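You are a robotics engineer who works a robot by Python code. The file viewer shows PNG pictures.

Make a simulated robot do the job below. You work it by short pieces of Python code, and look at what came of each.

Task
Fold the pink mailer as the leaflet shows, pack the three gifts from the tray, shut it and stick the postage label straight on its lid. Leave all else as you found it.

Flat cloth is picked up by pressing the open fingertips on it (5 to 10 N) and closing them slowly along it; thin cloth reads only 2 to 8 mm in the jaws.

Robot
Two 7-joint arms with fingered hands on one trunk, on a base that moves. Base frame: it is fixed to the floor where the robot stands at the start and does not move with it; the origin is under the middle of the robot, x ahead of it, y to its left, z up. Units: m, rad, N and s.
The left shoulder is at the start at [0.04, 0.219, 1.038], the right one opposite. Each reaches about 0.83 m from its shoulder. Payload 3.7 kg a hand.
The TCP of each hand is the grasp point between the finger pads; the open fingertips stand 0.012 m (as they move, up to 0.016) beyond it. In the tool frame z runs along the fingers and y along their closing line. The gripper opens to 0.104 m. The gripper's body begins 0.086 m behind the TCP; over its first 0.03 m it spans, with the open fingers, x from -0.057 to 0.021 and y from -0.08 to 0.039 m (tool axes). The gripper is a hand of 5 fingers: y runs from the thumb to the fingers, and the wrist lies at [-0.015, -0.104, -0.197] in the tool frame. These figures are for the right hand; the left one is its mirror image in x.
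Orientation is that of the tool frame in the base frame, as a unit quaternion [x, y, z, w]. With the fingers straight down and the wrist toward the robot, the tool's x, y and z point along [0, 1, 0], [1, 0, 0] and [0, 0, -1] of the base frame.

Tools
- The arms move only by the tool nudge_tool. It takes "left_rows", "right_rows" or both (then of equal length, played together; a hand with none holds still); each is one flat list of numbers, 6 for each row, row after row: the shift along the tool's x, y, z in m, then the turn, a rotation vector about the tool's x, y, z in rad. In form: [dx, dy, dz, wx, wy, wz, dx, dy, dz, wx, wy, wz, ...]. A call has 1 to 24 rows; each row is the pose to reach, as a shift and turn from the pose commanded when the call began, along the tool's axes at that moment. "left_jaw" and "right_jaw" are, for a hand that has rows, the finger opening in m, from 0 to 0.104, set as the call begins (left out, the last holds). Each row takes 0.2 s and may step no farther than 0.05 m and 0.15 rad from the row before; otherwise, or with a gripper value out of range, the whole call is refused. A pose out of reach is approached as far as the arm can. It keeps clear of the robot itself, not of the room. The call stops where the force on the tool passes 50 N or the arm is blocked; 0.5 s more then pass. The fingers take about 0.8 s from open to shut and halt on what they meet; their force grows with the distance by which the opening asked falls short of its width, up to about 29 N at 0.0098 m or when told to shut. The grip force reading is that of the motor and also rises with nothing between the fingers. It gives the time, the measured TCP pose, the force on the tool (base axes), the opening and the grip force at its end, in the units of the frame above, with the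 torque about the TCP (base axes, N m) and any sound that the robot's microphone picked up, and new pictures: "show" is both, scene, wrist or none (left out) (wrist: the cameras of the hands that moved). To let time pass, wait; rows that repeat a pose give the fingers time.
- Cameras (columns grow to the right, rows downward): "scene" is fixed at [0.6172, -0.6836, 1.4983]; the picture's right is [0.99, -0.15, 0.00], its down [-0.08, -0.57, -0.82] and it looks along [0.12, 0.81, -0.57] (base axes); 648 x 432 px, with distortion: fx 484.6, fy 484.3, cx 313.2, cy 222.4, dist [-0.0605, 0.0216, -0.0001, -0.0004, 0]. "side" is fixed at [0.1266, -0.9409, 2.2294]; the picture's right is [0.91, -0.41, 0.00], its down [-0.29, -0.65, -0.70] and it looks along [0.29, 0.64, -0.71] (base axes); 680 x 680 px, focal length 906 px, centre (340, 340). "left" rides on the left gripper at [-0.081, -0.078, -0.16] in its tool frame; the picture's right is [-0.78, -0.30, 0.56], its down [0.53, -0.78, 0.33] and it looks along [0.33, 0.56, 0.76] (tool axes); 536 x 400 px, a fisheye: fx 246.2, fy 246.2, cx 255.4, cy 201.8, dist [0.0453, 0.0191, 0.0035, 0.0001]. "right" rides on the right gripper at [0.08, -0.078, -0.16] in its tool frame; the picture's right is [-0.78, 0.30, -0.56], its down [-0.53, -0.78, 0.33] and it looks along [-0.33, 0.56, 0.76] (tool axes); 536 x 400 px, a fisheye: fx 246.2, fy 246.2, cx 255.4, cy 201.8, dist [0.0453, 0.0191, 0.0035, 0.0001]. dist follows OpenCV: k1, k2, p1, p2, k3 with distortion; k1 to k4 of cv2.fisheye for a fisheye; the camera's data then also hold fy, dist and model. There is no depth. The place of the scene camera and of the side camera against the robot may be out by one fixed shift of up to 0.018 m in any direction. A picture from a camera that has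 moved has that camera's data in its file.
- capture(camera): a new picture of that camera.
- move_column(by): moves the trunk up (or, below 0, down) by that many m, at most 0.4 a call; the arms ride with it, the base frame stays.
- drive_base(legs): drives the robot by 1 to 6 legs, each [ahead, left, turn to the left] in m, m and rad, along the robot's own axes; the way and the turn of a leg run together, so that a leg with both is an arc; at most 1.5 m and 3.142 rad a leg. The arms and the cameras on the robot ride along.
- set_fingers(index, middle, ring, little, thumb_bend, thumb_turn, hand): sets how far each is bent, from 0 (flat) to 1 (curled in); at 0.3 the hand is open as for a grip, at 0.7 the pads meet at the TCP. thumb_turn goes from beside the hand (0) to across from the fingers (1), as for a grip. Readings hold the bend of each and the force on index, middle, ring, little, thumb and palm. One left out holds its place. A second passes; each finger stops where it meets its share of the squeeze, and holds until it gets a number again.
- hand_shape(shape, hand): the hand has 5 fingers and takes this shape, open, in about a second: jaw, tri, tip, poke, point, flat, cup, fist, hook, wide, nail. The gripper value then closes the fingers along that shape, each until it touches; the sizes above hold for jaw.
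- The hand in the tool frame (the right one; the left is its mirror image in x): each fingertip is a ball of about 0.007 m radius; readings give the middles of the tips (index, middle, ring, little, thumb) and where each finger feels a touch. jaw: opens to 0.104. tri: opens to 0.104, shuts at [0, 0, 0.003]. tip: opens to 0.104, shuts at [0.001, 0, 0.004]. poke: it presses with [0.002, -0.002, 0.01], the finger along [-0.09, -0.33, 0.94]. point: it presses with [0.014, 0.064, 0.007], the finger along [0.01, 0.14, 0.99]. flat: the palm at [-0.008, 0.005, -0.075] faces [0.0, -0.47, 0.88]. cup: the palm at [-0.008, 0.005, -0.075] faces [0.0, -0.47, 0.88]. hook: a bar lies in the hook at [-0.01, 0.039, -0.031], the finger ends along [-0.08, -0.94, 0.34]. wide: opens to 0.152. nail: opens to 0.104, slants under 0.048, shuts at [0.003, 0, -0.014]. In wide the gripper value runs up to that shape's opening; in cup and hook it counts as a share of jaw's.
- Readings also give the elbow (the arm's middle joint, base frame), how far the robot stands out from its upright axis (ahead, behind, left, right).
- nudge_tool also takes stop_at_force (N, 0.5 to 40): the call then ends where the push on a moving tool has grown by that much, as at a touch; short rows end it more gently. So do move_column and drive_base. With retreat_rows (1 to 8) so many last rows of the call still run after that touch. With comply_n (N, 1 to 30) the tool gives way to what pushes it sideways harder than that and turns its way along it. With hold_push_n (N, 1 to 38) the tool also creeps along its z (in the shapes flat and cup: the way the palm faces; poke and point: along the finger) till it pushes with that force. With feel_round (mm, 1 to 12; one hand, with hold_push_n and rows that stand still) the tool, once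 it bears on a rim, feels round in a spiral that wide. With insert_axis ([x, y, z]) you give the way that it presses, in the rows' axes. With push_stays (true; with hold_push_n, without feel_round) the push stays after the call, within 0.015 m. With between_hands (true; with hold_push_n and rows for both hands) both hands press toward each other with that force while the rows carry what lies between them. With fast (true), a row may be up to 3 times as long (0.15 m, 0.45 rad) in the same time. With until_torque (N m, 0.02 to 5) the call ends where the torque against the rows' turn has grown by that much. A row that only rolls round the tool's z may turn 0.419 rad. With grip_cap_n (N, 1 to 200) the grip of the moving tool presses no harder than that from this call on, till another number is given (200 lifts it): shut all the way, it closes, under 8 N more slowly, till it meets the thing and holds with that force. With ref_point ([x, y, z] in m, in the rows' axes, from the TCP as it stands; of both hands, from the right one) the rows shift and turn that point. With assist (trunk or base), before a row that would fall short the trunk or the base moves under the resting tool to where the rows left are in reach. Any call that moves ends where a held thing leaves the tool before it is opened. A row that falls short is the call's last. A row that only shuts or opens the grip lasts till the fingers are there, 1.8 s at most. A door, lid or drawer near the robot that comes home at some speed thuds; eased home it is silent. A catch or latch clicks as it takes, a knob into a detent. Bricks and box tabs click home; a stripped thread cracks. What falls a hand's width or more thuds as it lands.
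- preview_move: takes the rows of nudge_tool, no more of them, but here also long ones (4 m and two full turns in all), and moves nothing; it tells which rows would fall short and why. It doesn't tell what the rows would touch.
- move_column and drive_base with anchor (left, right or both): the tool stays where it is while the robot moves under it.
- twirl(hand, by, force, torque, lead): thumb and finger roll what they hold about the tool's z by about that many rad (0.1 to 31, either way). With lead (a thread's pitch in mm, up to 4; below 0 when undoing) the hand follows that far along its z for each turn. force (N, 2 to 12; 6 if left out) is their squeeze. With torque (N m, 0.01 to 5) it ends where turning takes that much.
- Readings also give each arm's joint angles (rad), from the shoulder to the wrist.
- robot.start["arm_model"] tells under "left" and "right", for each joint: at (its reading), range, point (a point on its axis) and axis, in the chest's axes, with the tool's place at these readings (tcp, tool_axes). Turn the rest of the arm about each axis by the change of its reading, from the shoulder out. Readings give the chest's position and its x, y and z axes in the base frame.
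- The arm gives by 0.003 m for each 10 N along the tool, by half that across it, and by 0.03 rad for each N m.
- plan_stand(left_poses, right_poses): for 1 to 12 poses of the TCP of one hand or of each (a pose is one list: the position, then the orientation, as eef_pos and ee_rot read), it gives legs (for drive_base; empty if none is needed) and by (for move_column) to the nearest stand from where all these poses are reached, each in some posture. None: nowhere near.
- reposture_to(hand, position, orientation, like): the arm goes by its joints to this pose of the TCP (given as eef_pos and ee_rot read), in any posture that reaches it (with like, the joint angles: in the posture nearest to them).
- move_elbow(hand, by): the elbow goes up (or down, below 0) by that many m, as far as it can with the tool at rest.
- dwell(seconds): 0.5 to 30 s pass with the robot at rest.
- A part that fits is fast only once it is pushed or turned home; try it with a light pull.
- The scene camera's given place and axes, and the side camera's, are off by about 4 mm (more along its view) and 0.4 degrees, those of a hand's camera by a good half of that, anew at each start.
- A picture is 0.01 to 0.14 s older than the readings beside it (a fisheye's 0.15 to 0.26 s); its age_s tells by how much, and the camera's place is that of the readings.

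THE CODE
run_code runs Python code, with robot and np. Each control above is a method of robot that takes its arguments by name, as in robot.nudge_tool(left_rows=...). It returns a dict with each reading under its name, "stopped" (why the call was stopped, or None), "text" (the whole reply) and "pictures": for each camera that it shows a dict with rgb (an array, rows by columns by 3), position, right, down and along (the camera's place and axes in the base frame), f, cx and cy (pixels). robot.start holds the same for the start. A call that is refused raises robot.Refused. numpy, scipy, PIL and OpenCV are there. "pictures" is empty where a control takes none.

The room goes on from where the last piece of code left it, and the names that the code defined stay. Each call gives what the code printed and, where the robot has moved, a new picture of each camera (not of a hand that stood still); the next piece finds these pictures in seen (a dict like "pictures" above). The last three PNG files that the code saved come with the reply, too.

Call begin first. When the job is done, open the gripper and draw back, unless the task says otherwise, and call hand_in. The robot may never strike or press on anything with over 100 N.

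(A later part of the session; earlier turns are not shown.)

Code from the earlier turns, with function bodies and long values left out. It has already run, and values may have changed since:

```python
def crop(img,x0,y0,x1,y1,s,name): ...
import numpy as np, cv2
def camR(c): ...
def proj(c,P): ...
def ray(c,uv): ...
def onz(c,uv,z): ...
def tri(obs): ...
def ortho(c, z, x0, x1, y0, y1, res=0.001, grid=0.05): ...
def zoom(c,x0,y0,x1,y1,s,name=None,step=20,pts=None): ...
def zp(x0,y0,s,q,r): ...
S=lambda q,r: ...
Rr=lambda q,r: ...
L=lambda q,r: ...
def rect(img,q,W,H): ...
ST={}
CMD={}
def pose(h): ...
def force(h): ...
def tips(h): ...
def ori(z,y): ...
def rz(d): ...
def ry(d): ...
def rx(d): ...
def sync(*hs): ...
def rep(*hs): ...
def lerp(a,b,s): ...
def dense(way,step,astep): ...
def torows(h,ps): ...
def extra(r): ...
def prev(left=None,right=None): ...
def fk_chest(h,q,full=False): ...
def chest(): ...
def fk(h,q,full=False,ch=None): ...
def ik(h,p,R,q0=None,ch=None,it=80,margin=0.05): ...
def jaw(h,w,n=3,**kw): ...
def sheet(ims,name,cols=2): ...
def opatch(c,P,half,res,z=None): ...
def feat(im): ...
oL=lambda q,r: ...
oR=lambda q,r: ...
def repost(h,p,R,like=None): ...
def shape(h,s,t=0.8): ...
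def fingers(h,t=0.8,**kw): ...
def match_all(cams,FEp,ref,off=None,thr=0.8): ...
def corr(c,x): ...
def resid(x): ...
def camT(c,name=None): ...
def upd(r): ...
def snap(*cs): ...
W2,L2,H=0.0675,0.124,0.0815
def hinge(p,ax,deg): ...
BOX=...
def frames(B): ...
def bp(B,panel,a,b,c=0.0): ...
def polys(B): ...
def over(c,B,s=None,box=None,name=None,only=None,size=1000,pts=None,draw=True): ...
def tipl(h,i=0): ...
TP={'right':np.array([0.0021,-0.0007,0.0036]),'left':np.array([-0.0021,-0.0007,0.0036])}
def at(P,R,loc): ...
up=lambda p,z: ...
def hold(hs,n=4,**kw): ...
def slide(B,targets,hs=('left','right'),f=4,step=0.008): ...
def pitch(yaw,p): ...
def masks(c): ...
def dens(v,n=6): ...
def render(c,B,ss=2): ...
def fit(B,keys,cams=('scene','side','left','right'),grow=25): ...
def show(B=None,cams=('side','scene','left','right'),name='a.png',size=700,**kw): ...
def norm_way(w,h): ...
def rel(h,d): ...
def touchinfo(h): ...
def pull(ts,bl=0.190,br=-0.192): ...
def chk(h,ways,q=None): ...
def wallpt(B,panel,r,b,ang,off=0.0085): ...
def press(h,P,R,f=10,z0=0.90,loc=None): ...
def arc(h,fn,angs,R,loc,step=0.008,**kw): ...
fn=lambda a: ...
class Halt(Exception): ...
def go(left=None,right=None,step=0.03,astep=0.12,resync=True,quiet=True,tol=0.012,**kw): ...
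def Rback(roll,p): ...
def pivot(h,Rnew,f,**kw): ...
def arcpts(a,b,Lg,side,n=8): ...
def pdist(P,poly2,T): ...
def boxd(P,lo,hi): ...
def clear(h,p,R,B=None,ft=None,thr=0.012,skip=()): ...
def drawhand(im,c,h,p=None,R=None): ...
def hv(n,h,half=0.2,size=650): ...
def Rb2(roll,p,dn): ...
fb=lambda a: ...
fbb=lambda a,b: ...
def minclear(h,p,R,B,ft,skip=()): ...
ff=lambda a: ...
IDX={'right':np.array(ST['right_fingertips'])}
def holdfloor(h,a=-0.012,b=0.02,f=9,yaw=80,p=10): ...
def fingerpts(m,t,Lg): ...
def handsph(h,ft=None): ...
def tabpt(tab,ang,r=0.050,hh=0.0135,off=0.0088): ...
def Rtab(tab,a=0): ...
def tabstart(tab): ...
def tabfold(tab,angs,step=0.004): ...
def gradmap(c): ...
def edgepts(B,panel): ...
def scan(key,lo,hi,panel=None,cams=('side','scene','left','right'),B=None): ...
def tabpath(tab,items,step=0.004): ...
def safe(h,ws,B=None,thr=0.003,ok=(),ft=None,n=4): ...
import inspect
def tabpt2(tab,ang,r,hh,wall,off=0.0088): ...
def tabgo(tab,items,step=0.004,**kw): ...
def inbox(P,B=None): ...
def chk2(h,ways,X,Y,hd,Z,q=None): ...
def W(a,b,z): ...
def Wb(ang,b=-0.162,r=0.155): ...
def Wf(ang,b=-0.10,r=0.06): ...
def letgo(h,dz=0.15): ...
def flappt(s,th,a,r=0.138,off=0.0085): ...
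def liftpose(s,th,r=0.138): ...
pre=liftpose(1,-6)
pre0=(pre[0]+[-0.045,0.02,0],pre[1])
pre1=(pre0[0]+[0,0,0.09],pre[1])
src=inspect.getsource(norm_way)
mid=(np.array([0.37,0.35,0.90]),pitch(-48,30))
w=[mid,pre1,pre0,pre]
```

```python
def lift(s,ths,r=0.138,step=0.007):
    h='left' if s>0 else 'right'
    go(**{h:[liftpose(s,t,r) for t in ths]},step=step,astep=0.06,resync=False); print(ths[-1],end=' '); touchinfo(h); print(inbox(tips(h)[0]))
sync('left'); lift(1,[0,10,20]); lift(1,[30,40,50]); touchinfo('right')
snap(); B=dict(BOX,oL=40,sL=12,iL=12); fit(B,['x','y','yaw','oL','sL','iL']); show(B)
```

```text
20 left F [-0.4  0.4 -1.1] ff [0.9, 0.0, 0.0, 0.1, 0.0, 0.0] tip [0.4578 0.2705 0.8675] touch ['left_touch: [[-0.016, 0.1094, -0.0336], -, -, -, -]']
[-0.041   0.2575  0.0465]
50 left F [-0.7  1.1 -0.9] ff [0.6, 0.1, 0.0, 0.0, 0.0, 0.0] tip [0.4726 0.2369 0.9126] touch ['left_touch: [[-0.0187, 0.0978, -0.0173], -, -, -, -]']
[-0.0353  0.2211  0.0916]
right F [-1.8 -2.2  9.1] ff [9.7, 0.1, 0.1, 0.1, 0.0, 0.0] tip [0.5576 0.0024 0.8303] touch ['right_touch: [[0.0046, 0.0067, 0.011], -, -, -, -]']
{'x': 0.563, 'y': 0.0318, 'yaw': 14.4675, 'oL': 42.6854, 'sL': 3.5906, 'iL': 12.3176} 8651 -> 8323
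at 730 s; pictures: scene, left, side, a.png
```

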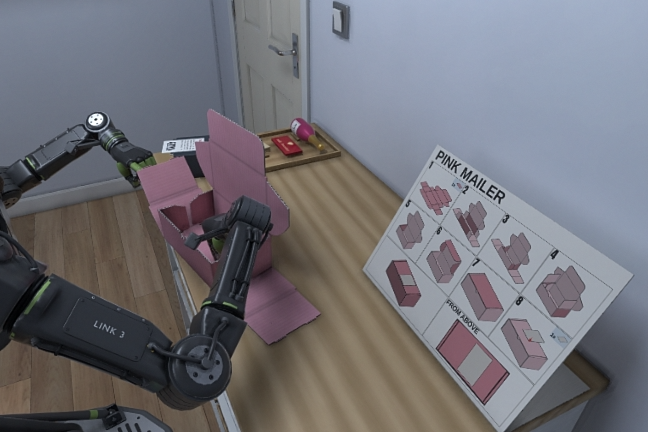

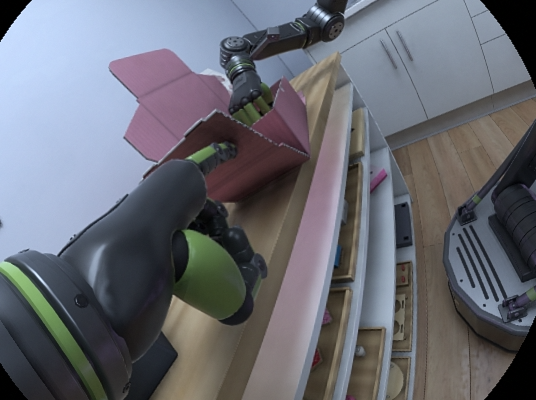

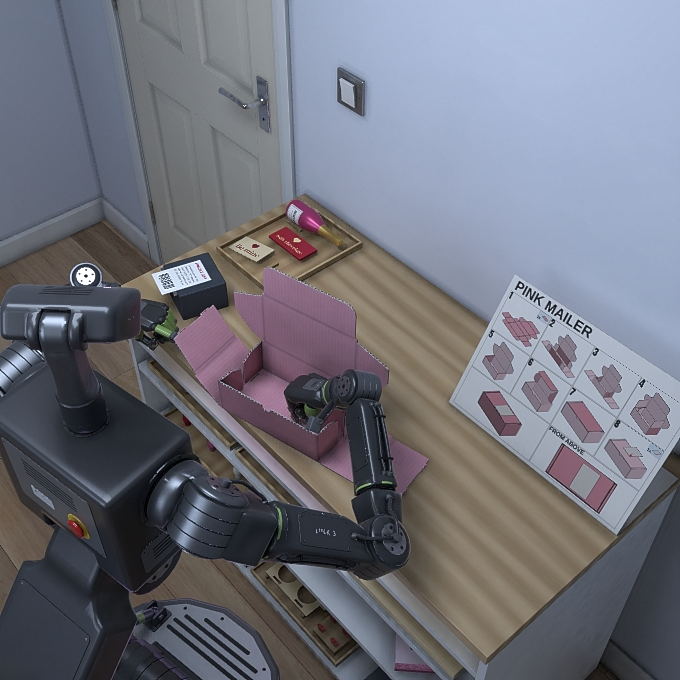

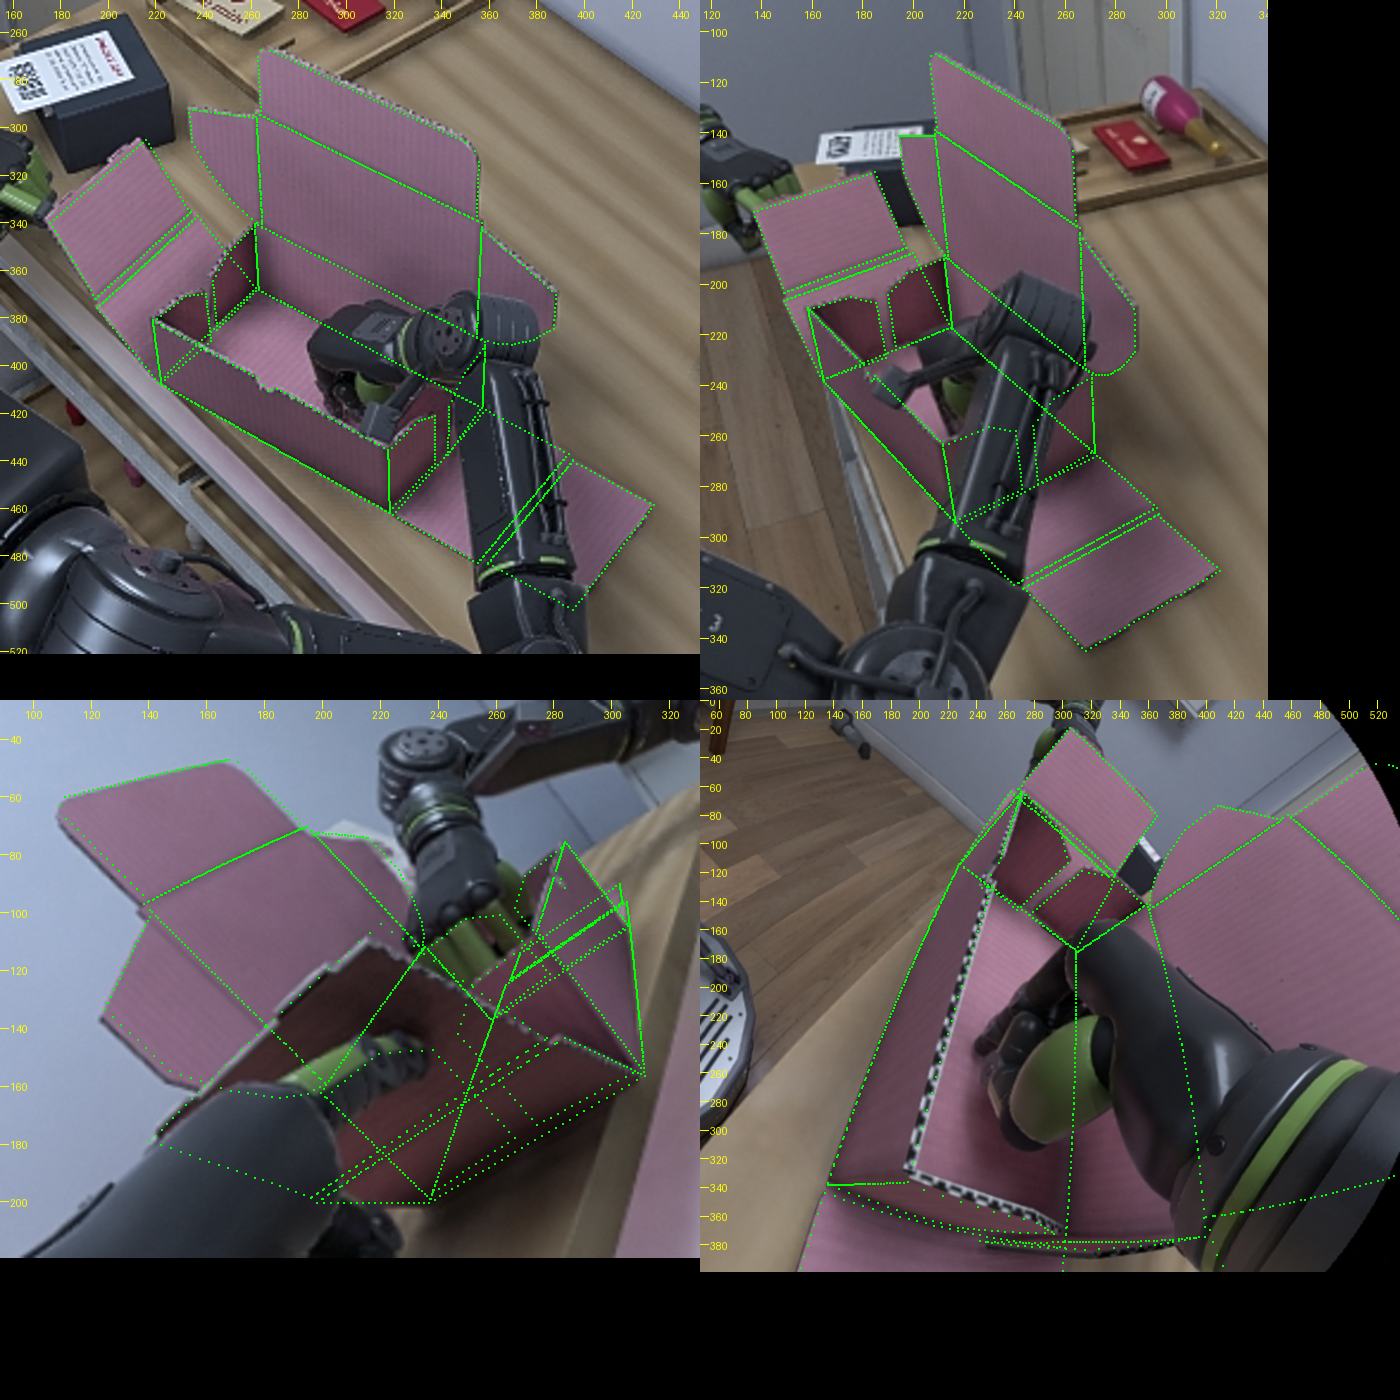

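```python
lift(1,[60,70,80],r=0.136); lift(1,[90,100],r=0.134); touchinfo('right')
snap(); B=dict(BOX,oL=88,sL=12,iL=12); fit(B,['x','y','yaw','oL','sL','iL']); show(B)
```

```text
80 left F [-0.1 -0.1  0. ] ff [0.6, 0.0, 0.0, 0.1, 0.1, 0.0] tip [0.5079 0.1773 0.9621] touch ['left_touch: [[-0.0087, 0.1093, -0.0328], -, -, -, -]']
[-0.0162  0.1546  0.1411]
100 left F [-0.5  1.   0.9] ff [1.5, 0.0, 0.0, 0.1, 0.1, 0.0] tip [0.5062 0.1347 0.9487] touch ['left_touch: [[-0.0205, 0.0992, -0.0181], -, -, -, -]']
[-0.0286  0.1138  0.1277]
right F [-1.  -0.9 10.1] ff [9.7, 0.1, 0.0, 0.1, 0.0, 0.0] tip [0.5563 0.0009 0.8292] touch ['right_touch: [[0.0038, 0.0077, 0.0115], -, -, -, -]']
{'x': 0.5631, 'y': 0.0319, 'yaw': 14.4329, 'oL': 91.3648, 'sL': 13.3459, 'iL': 10.6105} 8562 -> 8071
at 736 s; pictures: scene, left, side, a.png
```

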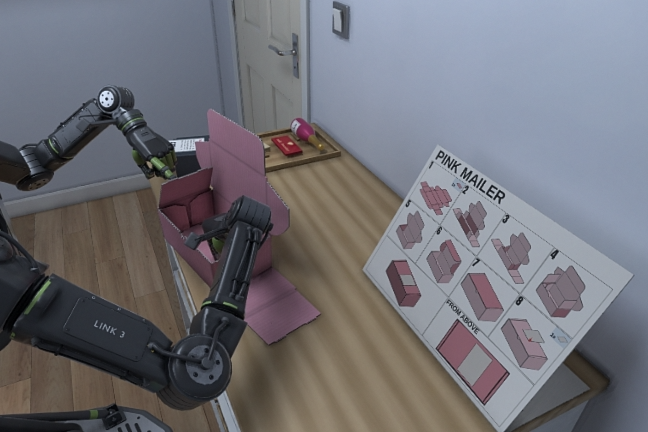

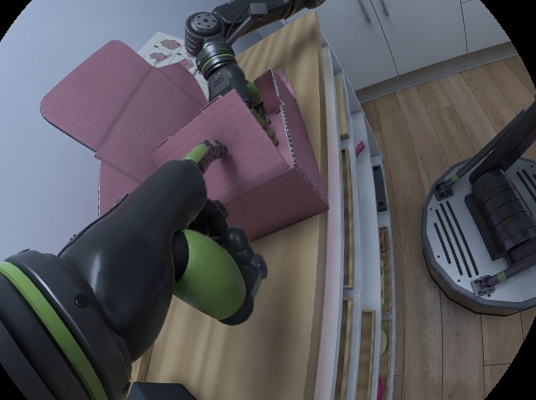

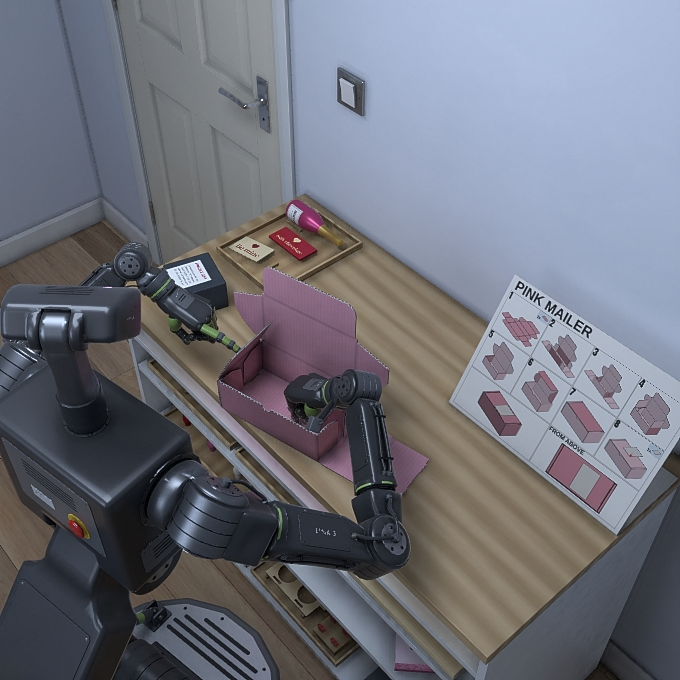

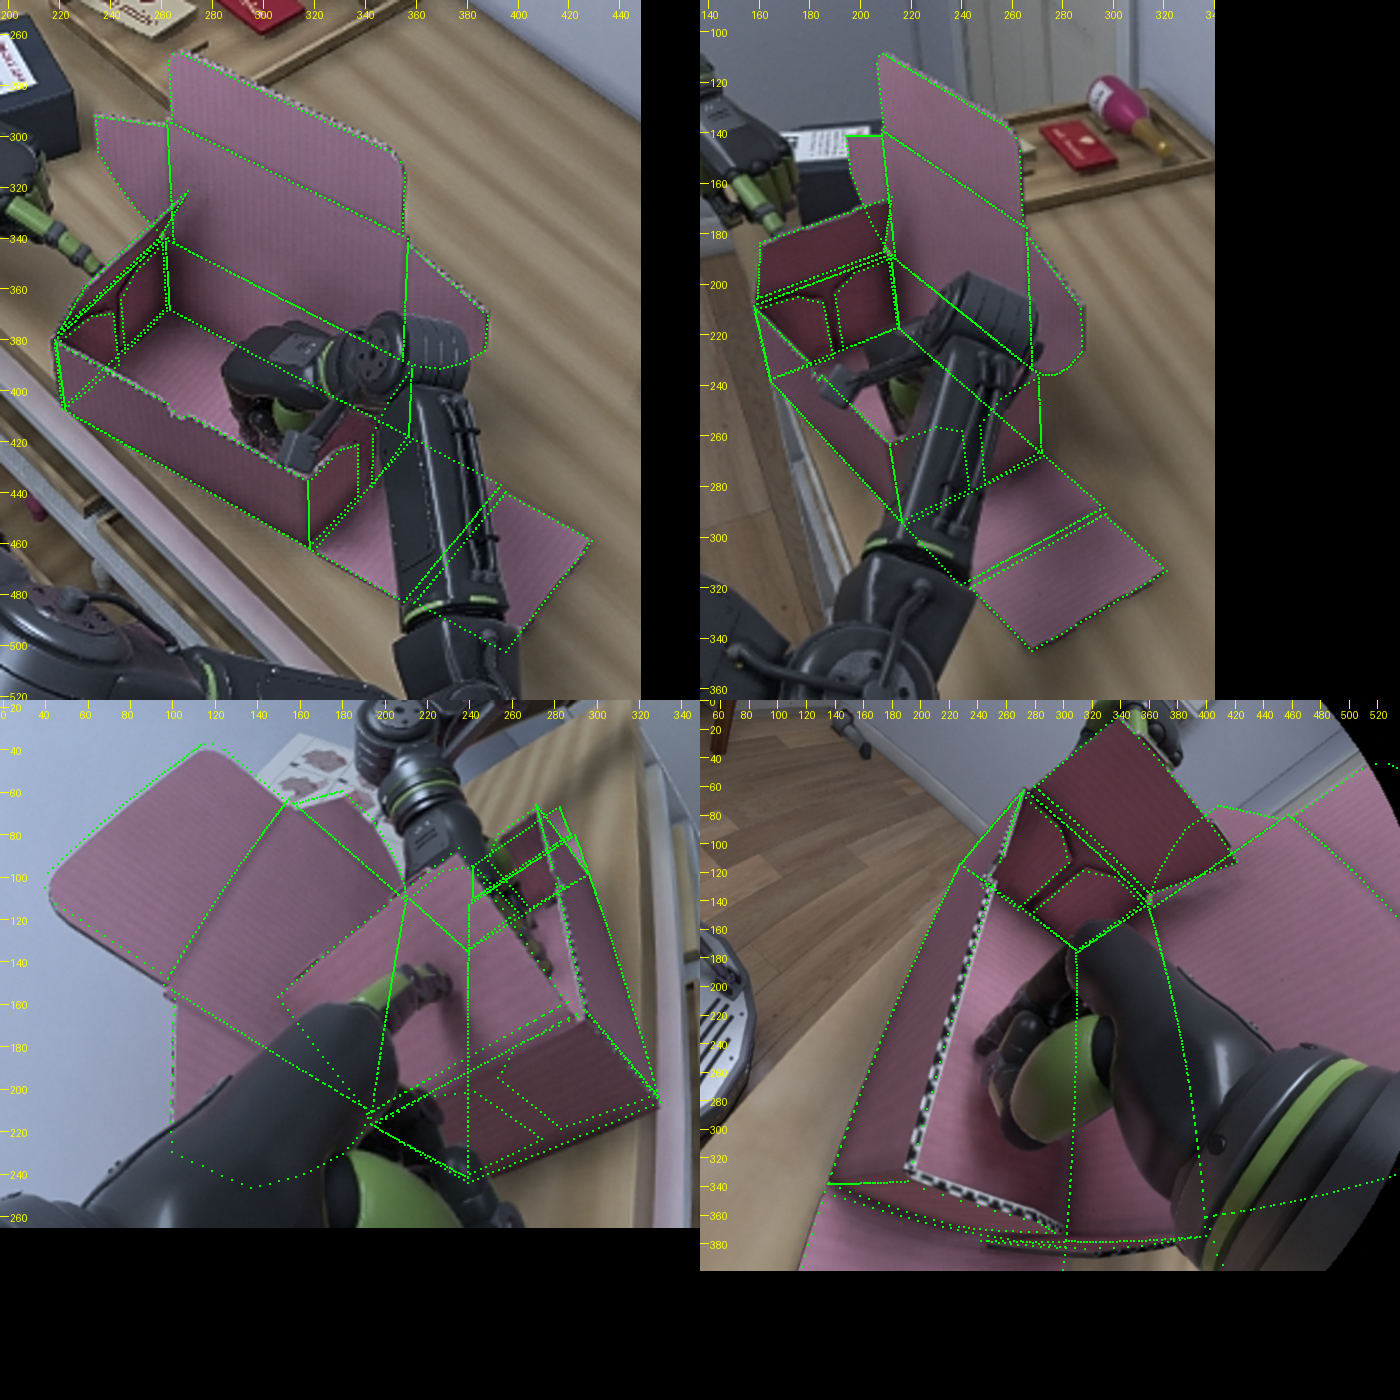

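```python
BOX.update(x=B['x'],y=B['y'],yaw=B['yaw'])
R=liftpose(1,100)[1]
go(left=[at(flappt(1,t,-0.025,0.136),R,IDX['left'][0]) for t in (90,75,60,48)],step=0.008,resync=False); touchinfo('left')
sync('left'); p,R=pose('left'); go(left=(p+[-0.03,0.03,0.09],R))
shape('left','jaw',0.5); jaw('left',0.055,6); print(np.array(ST['left_fingertips']),ST['left_opening'])
snap(); BOX.update(oL=57,sL=3,iL=3); fit(BOX,['x','y','yaw','oL','sL','iL']); show()
```

```text
left F [-0.4  0.7 -0.1] ff [0.0, 0.0, 0.0, 0.0, 0.0, 0.1] tip [0.4835 0.2403 0.9168] touch []
[[-0.0058  0.0341  0.0043]
 [ 0.0113  0.0339  0.0047]
 [ 0.0272  0.0348  0.0004]
 [ 0.0437  0.0367 -0.0114]
 [ 0.0001 -0.0348  0.0029]] 0.0544
{'x': 0.563, 'y': 0.0317, 'yaw': 14.4809, 'oL': 58.0171, 'sL': 3.6161, 'iL': 4.7936} 7643 -> 7458
at 745 s; pictures: scene, left, side, a.png
```

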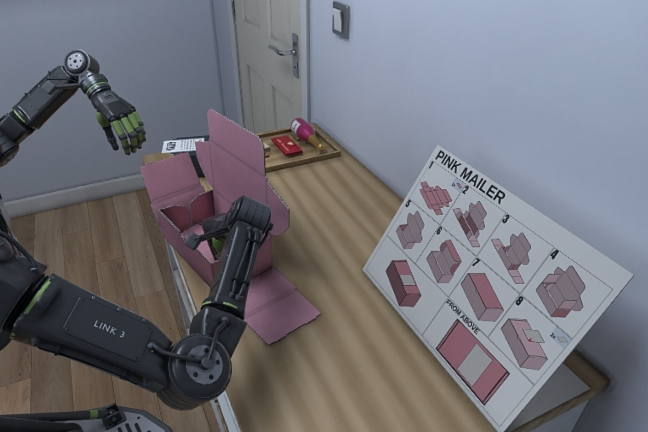

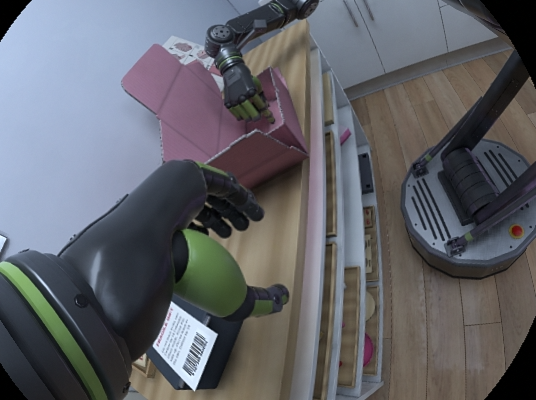

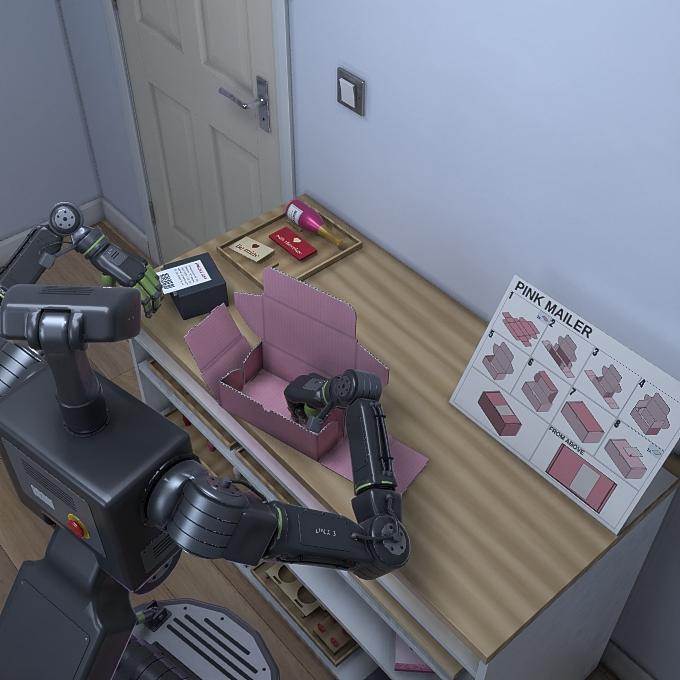

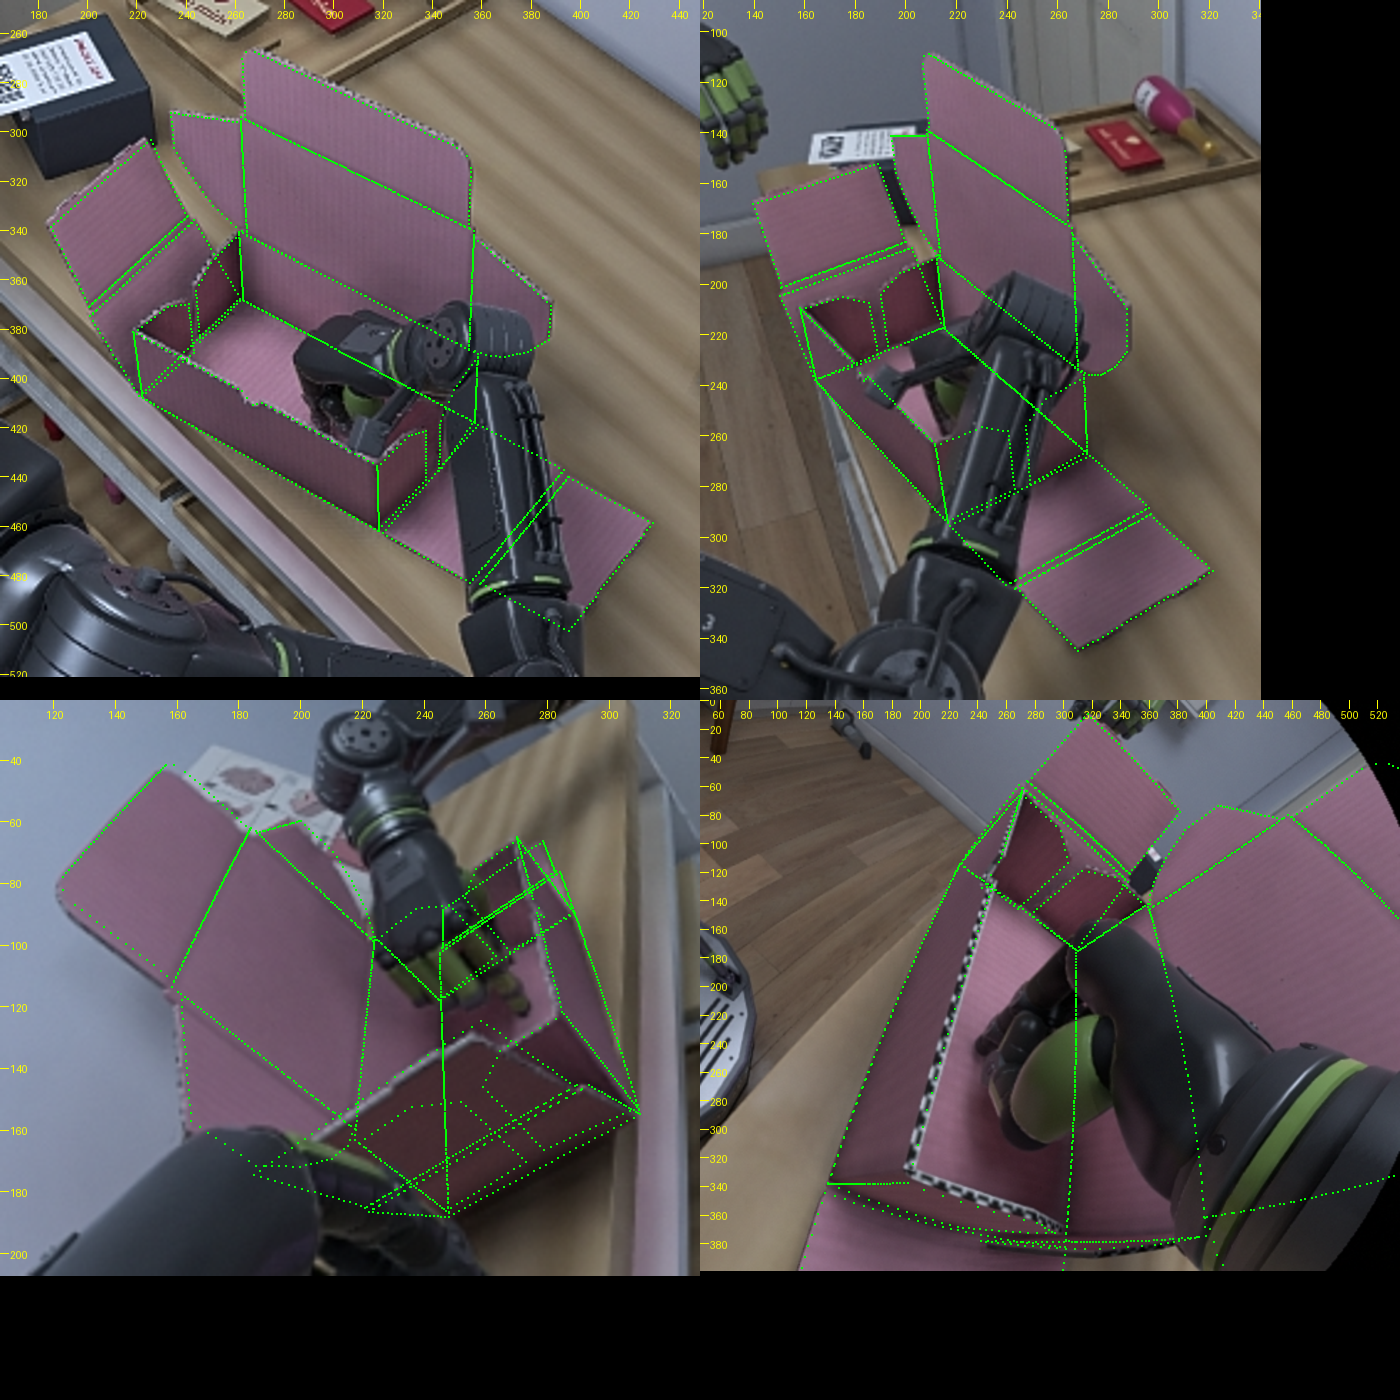

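```python
def jpose(s,u,z,p,w,a=-0.016):
    return at(bp(BOX,'floor',a,s*(L2-u),z),rz(BOX['yaw'])*pitch(-s*90,p),np.array([0,w/2+0.007,0.004]))
def jarc(s,th,p=35,w=0.055,r=0.135):
    t=np.radians(th); return jpose(s,-r*np.cos(t)-0.0085*np.sin(t),r*np.sin(t)-0.0085*np.cos(t),p,w)
def rolluz(psi,r=0.045):
    sg=np.radians(np.interp(psi,[0,90,130,180],[0,55,80,90])); t=np.radians(psi)
    return 0.007*np.sin(sg)+r*np.sin(t)-0.0085*np.cos(t), 0.083+0.007*np.cos(sg)+r*np.cos(t)+0.0085*np.sin(t)
def jroll(s,psi,p,w=0.055): return jpose(s,*rolluz(psi),p,w)
h='left'
for th in (46,70,90): print(th,clear(h,*jarc(1,th),B=dict(BOX,oL=max(58,th-8),sL=8,iL=8)))
for psi,p in ((25,35),(45,34),(60,32),(75,30),(90,28)): print(psi,np.round(rolluz(psi),4),clear(h,*jroll(1,psi,p),B=dict(BOX,oL=90,sL=psi*0.6,iL=psi*0.4)))
w0=jarc(1,44); w=[(w0[0]+[-0.01,0.02,0.05],w0[1]),w0]
chk(h,w+[jroll(1,90,28),jroll(1,180,0,0.01)])
safe(h,w,thr=0.0)
```

```text
46 
70 iL-index -9, iL-middle -9, iL-ring -8, iL-littleT -1
90 iL-middle -7, iL-indexT -5, iL-ringT -3, iL-littleT 4
25 [0.0132 0.1341] iL-middleT -0, iL-indexT -0, iL-ringT 3
45 [0.029 0.127] iL-middleT -1, iL-indexT -0, iL-ringT 3
60 [0.0389 0.1185] oL-thumbT 12, sL-thumbT 12, iL-middleT -1, iL-indexT -0, iL-ringT 3
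75 [0.0463 0.1077] oL-thumbT 6, sL-thumbT 8, iL-middleT -1, iL-indexT -1, iL-ringT 3
90 [0.0507 0.0955] tFL-thumbT 10, oL-thumbT 2, iL-middleT -1, iL-indexT -1, iL-ringT 3
left err 0.0001 q [ 0.41  0.78  0.07  1.58  2.05 -1.7  -1.13] elbow [0.18 0.42 0.93] wrist [0.44 0.49 1.04]
left err 0.0002 q [ 0.35  0.71  0.02  1.55  1.97 -1.65 -1.23] elbow [0.18 0.4  0.91] wrist [0.45 0.47 0.99]
left err 0.0001 q [ 0.5   0.55 -0.28  1.81  1.67 -1.42 -0.88] elbow [0.23 0.36 0.89] wrist [0.49 0.31 1.03]
left err 0.0000 q [ 0.71  0.58 -0.58  1.85  1.37 -1.58 -0.66] elbow [0.27 0.37 0.93] wrist [0.51 0.25 1.06]
at 745 s; pictures: scene, side
```

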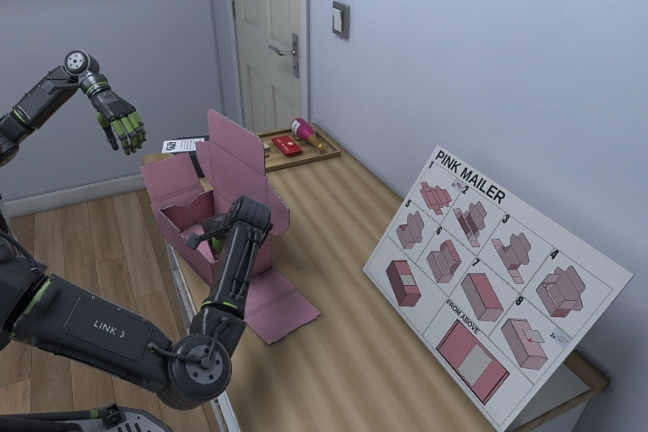

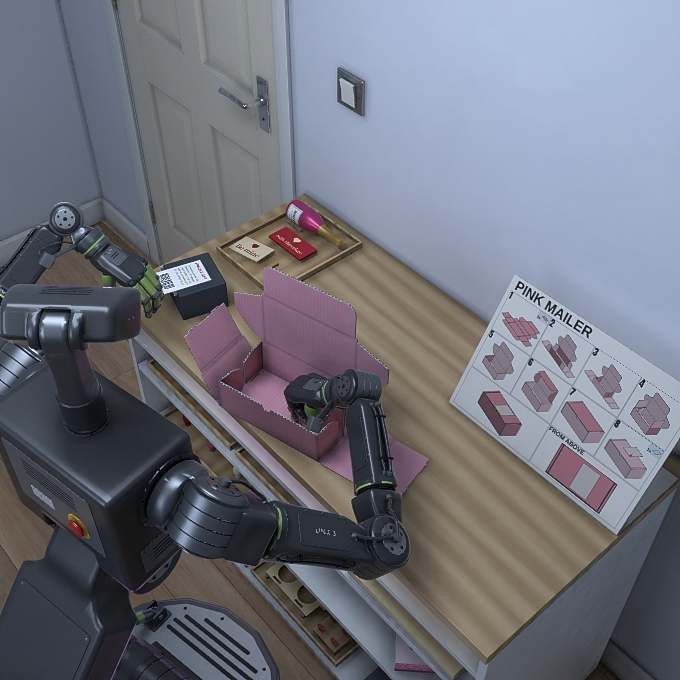

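```python
go(left=w,step=0.025); touchinfo(h)
go(left=[jarc(1,t) for t in (55,65,75,85,95)]+[jroll(1,25,35)],step=0.008,resync=False); touchinfo(h)
go(left=[jroll(1,a,p) for a,p in ((45,34),(60,32))],step=0.005,resync=False); touchinfo(h); print(inbox(tips(h)))
go(left=[jroll(1,a,p) for a,p in ((75,30),(90,28))],step=0.005,resync=False); touchinfo(h); print(inbox(tips(h))); touchinfo('right')
snap(); B=dict(BOX,oL=90,sL=55,iL=35); fit(B,['x','y','yaw','back']); show(B,only=['oL','iL','tFL','tBL'])
```

```text
left F [ 0.4 -0.4 -1.1] ff [0.1, 0.0, 0.0, 0.0, 0.0, 0.1] tip [0.4849 0.2459 0.9088] touch []
left F [-0.1  0.9  0.9] ff [1.3, 0.1, 0.0, 0.0, 0.1, 0.0] tip [0.5143 0.1368 0.9543] touch ['left_touch: [[-0.0095, 0.0353, 0.0117], -, -, -, -]']
left F [-0.1  2.1  1.9] ff [0.7, 1.6, 0.0, 0.1, 0.0, 0.1] tip [0.5206 0.1086 0.9438] touch ['left_touch: [[-0.0098, 0.0397, 0.0123], [0.0082, 0.0336, 0.0124], -, -, -]']
[[-0.0218  0.085   0.1228]
 [-0.0056  0.0872  0.1201]
 [ 0.0109  0.0887  0.1237]
 [ 0.0274  0.0934  0.1347]
 [-0.0164  0.1475  0.0835]]
left F [1.6 1.5 1.6] ff [0.1, 1.4, 0.1, 0.0, 0.0, 0.0] tip [0.5221 0.0976 0.9171] touch ['left_touch: [-, [0.0107, 0.0363, 0.0123], -, -, -]']
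[[-0.0232  0.074   0.0961]
 [-0.0057  0.0732  0.098 ]
 [ 0.0104  0.0759  0.0998]
 [ 0.0269  0.0798  0.1111]
 [-0.017   0.1375  0.0641]]
right F [-2.6 -0.8  9.7] ff [9.9, 0.1, 0.0, 0.0, 0.0, 0.1] tip [0.5565 0.0008 0.8292] touch ['right_touch: [[0.004, 0.0071, 0.011], -, -, -, -]']
{'x': 0.5628, 'y': 0.0338, 'yaw': 14.4237, 'back': 87.9786} 8831 -> 8349
at 755 s; pictures: scene, left, side, a.png
```

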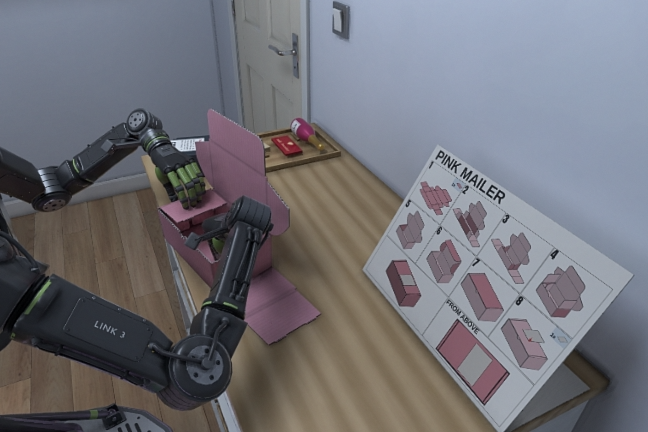

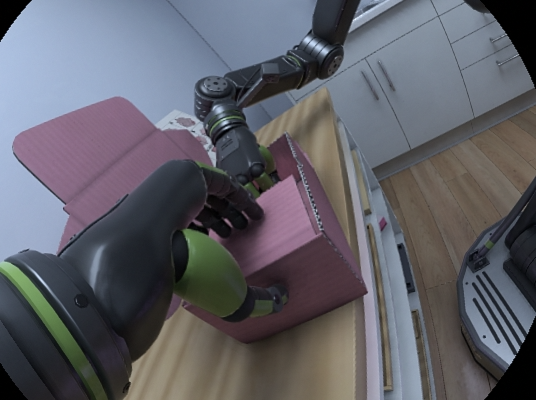

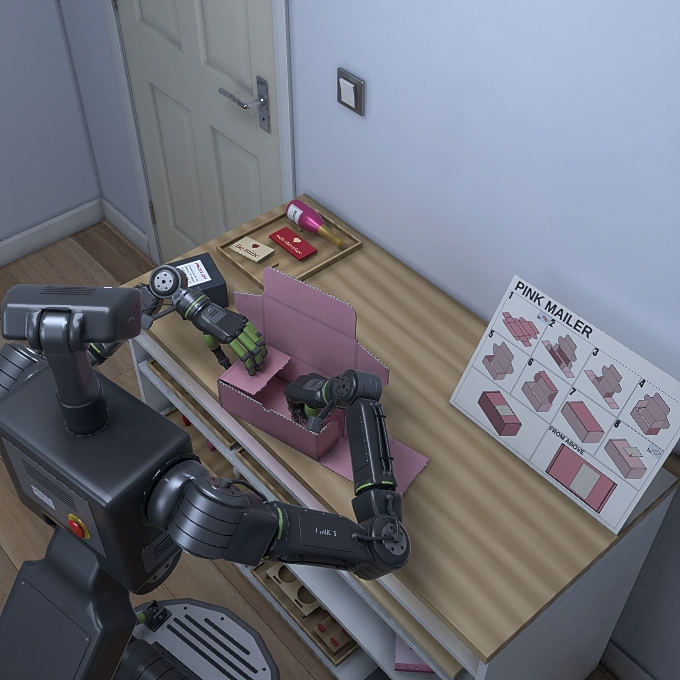

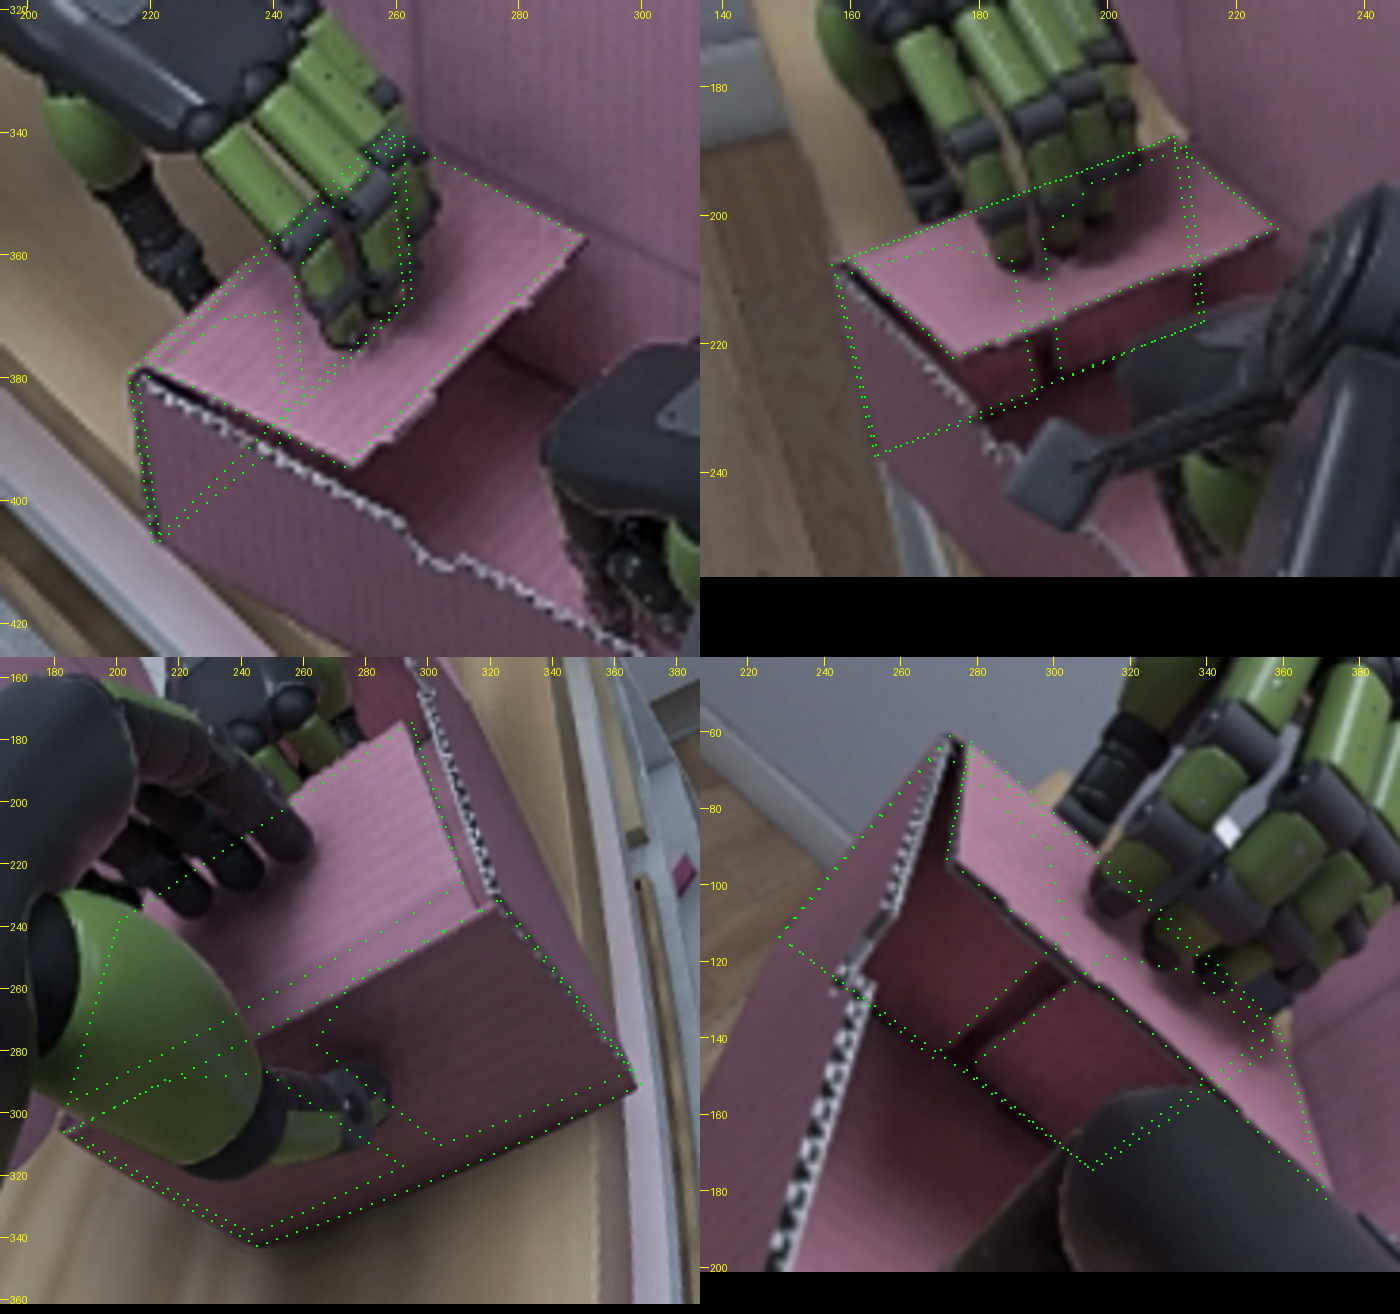

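```python
BOX.update(x=B['x'],y=B['y'],yaw=B['yaw'])
def rollstep(s,psi,zt,ut=-0.0085,r=0.045,n=3,**kw):
    h='left' if s>0 else 'right'
    u,z=rolluz(psi,r); d=np.array([u-ut,z-zt]); w=np.linalg.norm(d)-0.014; p=np.degrees(np.arctan2(d[1],d[0]))
    x=jpose(s,u,z,p,w); c=CMD[h]
    go(**{h:[lerp(c,x,(i+1)/n) for i in range(n)],h+'_jaw':float(max(0,w))},resync=False,**kw)
    T=inbox(tips(h)); print(psi,'w %.4f p %.0f'%(w,p),'open',ST[h+'_opening'],'F',force(h).round(1),ST[h+'_finger forces'],'mid',T[1],'thumb',T[4],ST.get('sound'))
rollstep(1,105,0.060); rollstep(1,120,0.055); rollstep(1,135,0.051); rollstep(1,150,0.047)
touchinfo('right')
snap(); B=dict(BOX,oL=90,sL=85,iL=65); show(B,only=['oL','iL','tFL','tBL'])
```

```text
105 w 0.0506 p 20 open 0.0454 F [-0.3  0.6  1.7] [0.3, 1.2, 0.1, 0.1, 0.8, 0.0] mid [-0.0042  0.0761  0.085 ] thumb [-0.0162  0.1305  0.0648] None
120 w 0.0463 p 14 open 0.0462 F [-0.3  0.6  2.6] [0.0, 1.5, 0.1, 0.1, 0.1, 0.0] mid [-0.0033  0.0736  0.0731] thumb [-0.0152  0.1344  0.0589] None
135 w 0.0397 p 8 open 0.0367 F [0.1 1.1 3.1] [0.9, 1.2, 0.7, 0.0, 3.7, 0.0] mid [-0.0036  0.079   0.062 ] thumb [-0.0158  0.1303  0.0559] None
150 w 0.0314 p 3 open 0.031 F [-0.5  1.8  3.2] [1.8, 0.8, 0.2, 0.0, 5.3, 0.0] mid [-0.0051  0.0892  0.0526] thumb [-0.016   0.1296  0.0513] None
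right F [-1.  -0.8 10.4] ff [9.8, 0.0, 0.0, 0.0, 0.0, 0.0] tip [0.5567 0.0009 0.8292] touch ['right_touch: [[0.0036, 0.0072, 0.0107], -, -, -, -]']
at 759 s; pictures: scene, left, side, a.png
```

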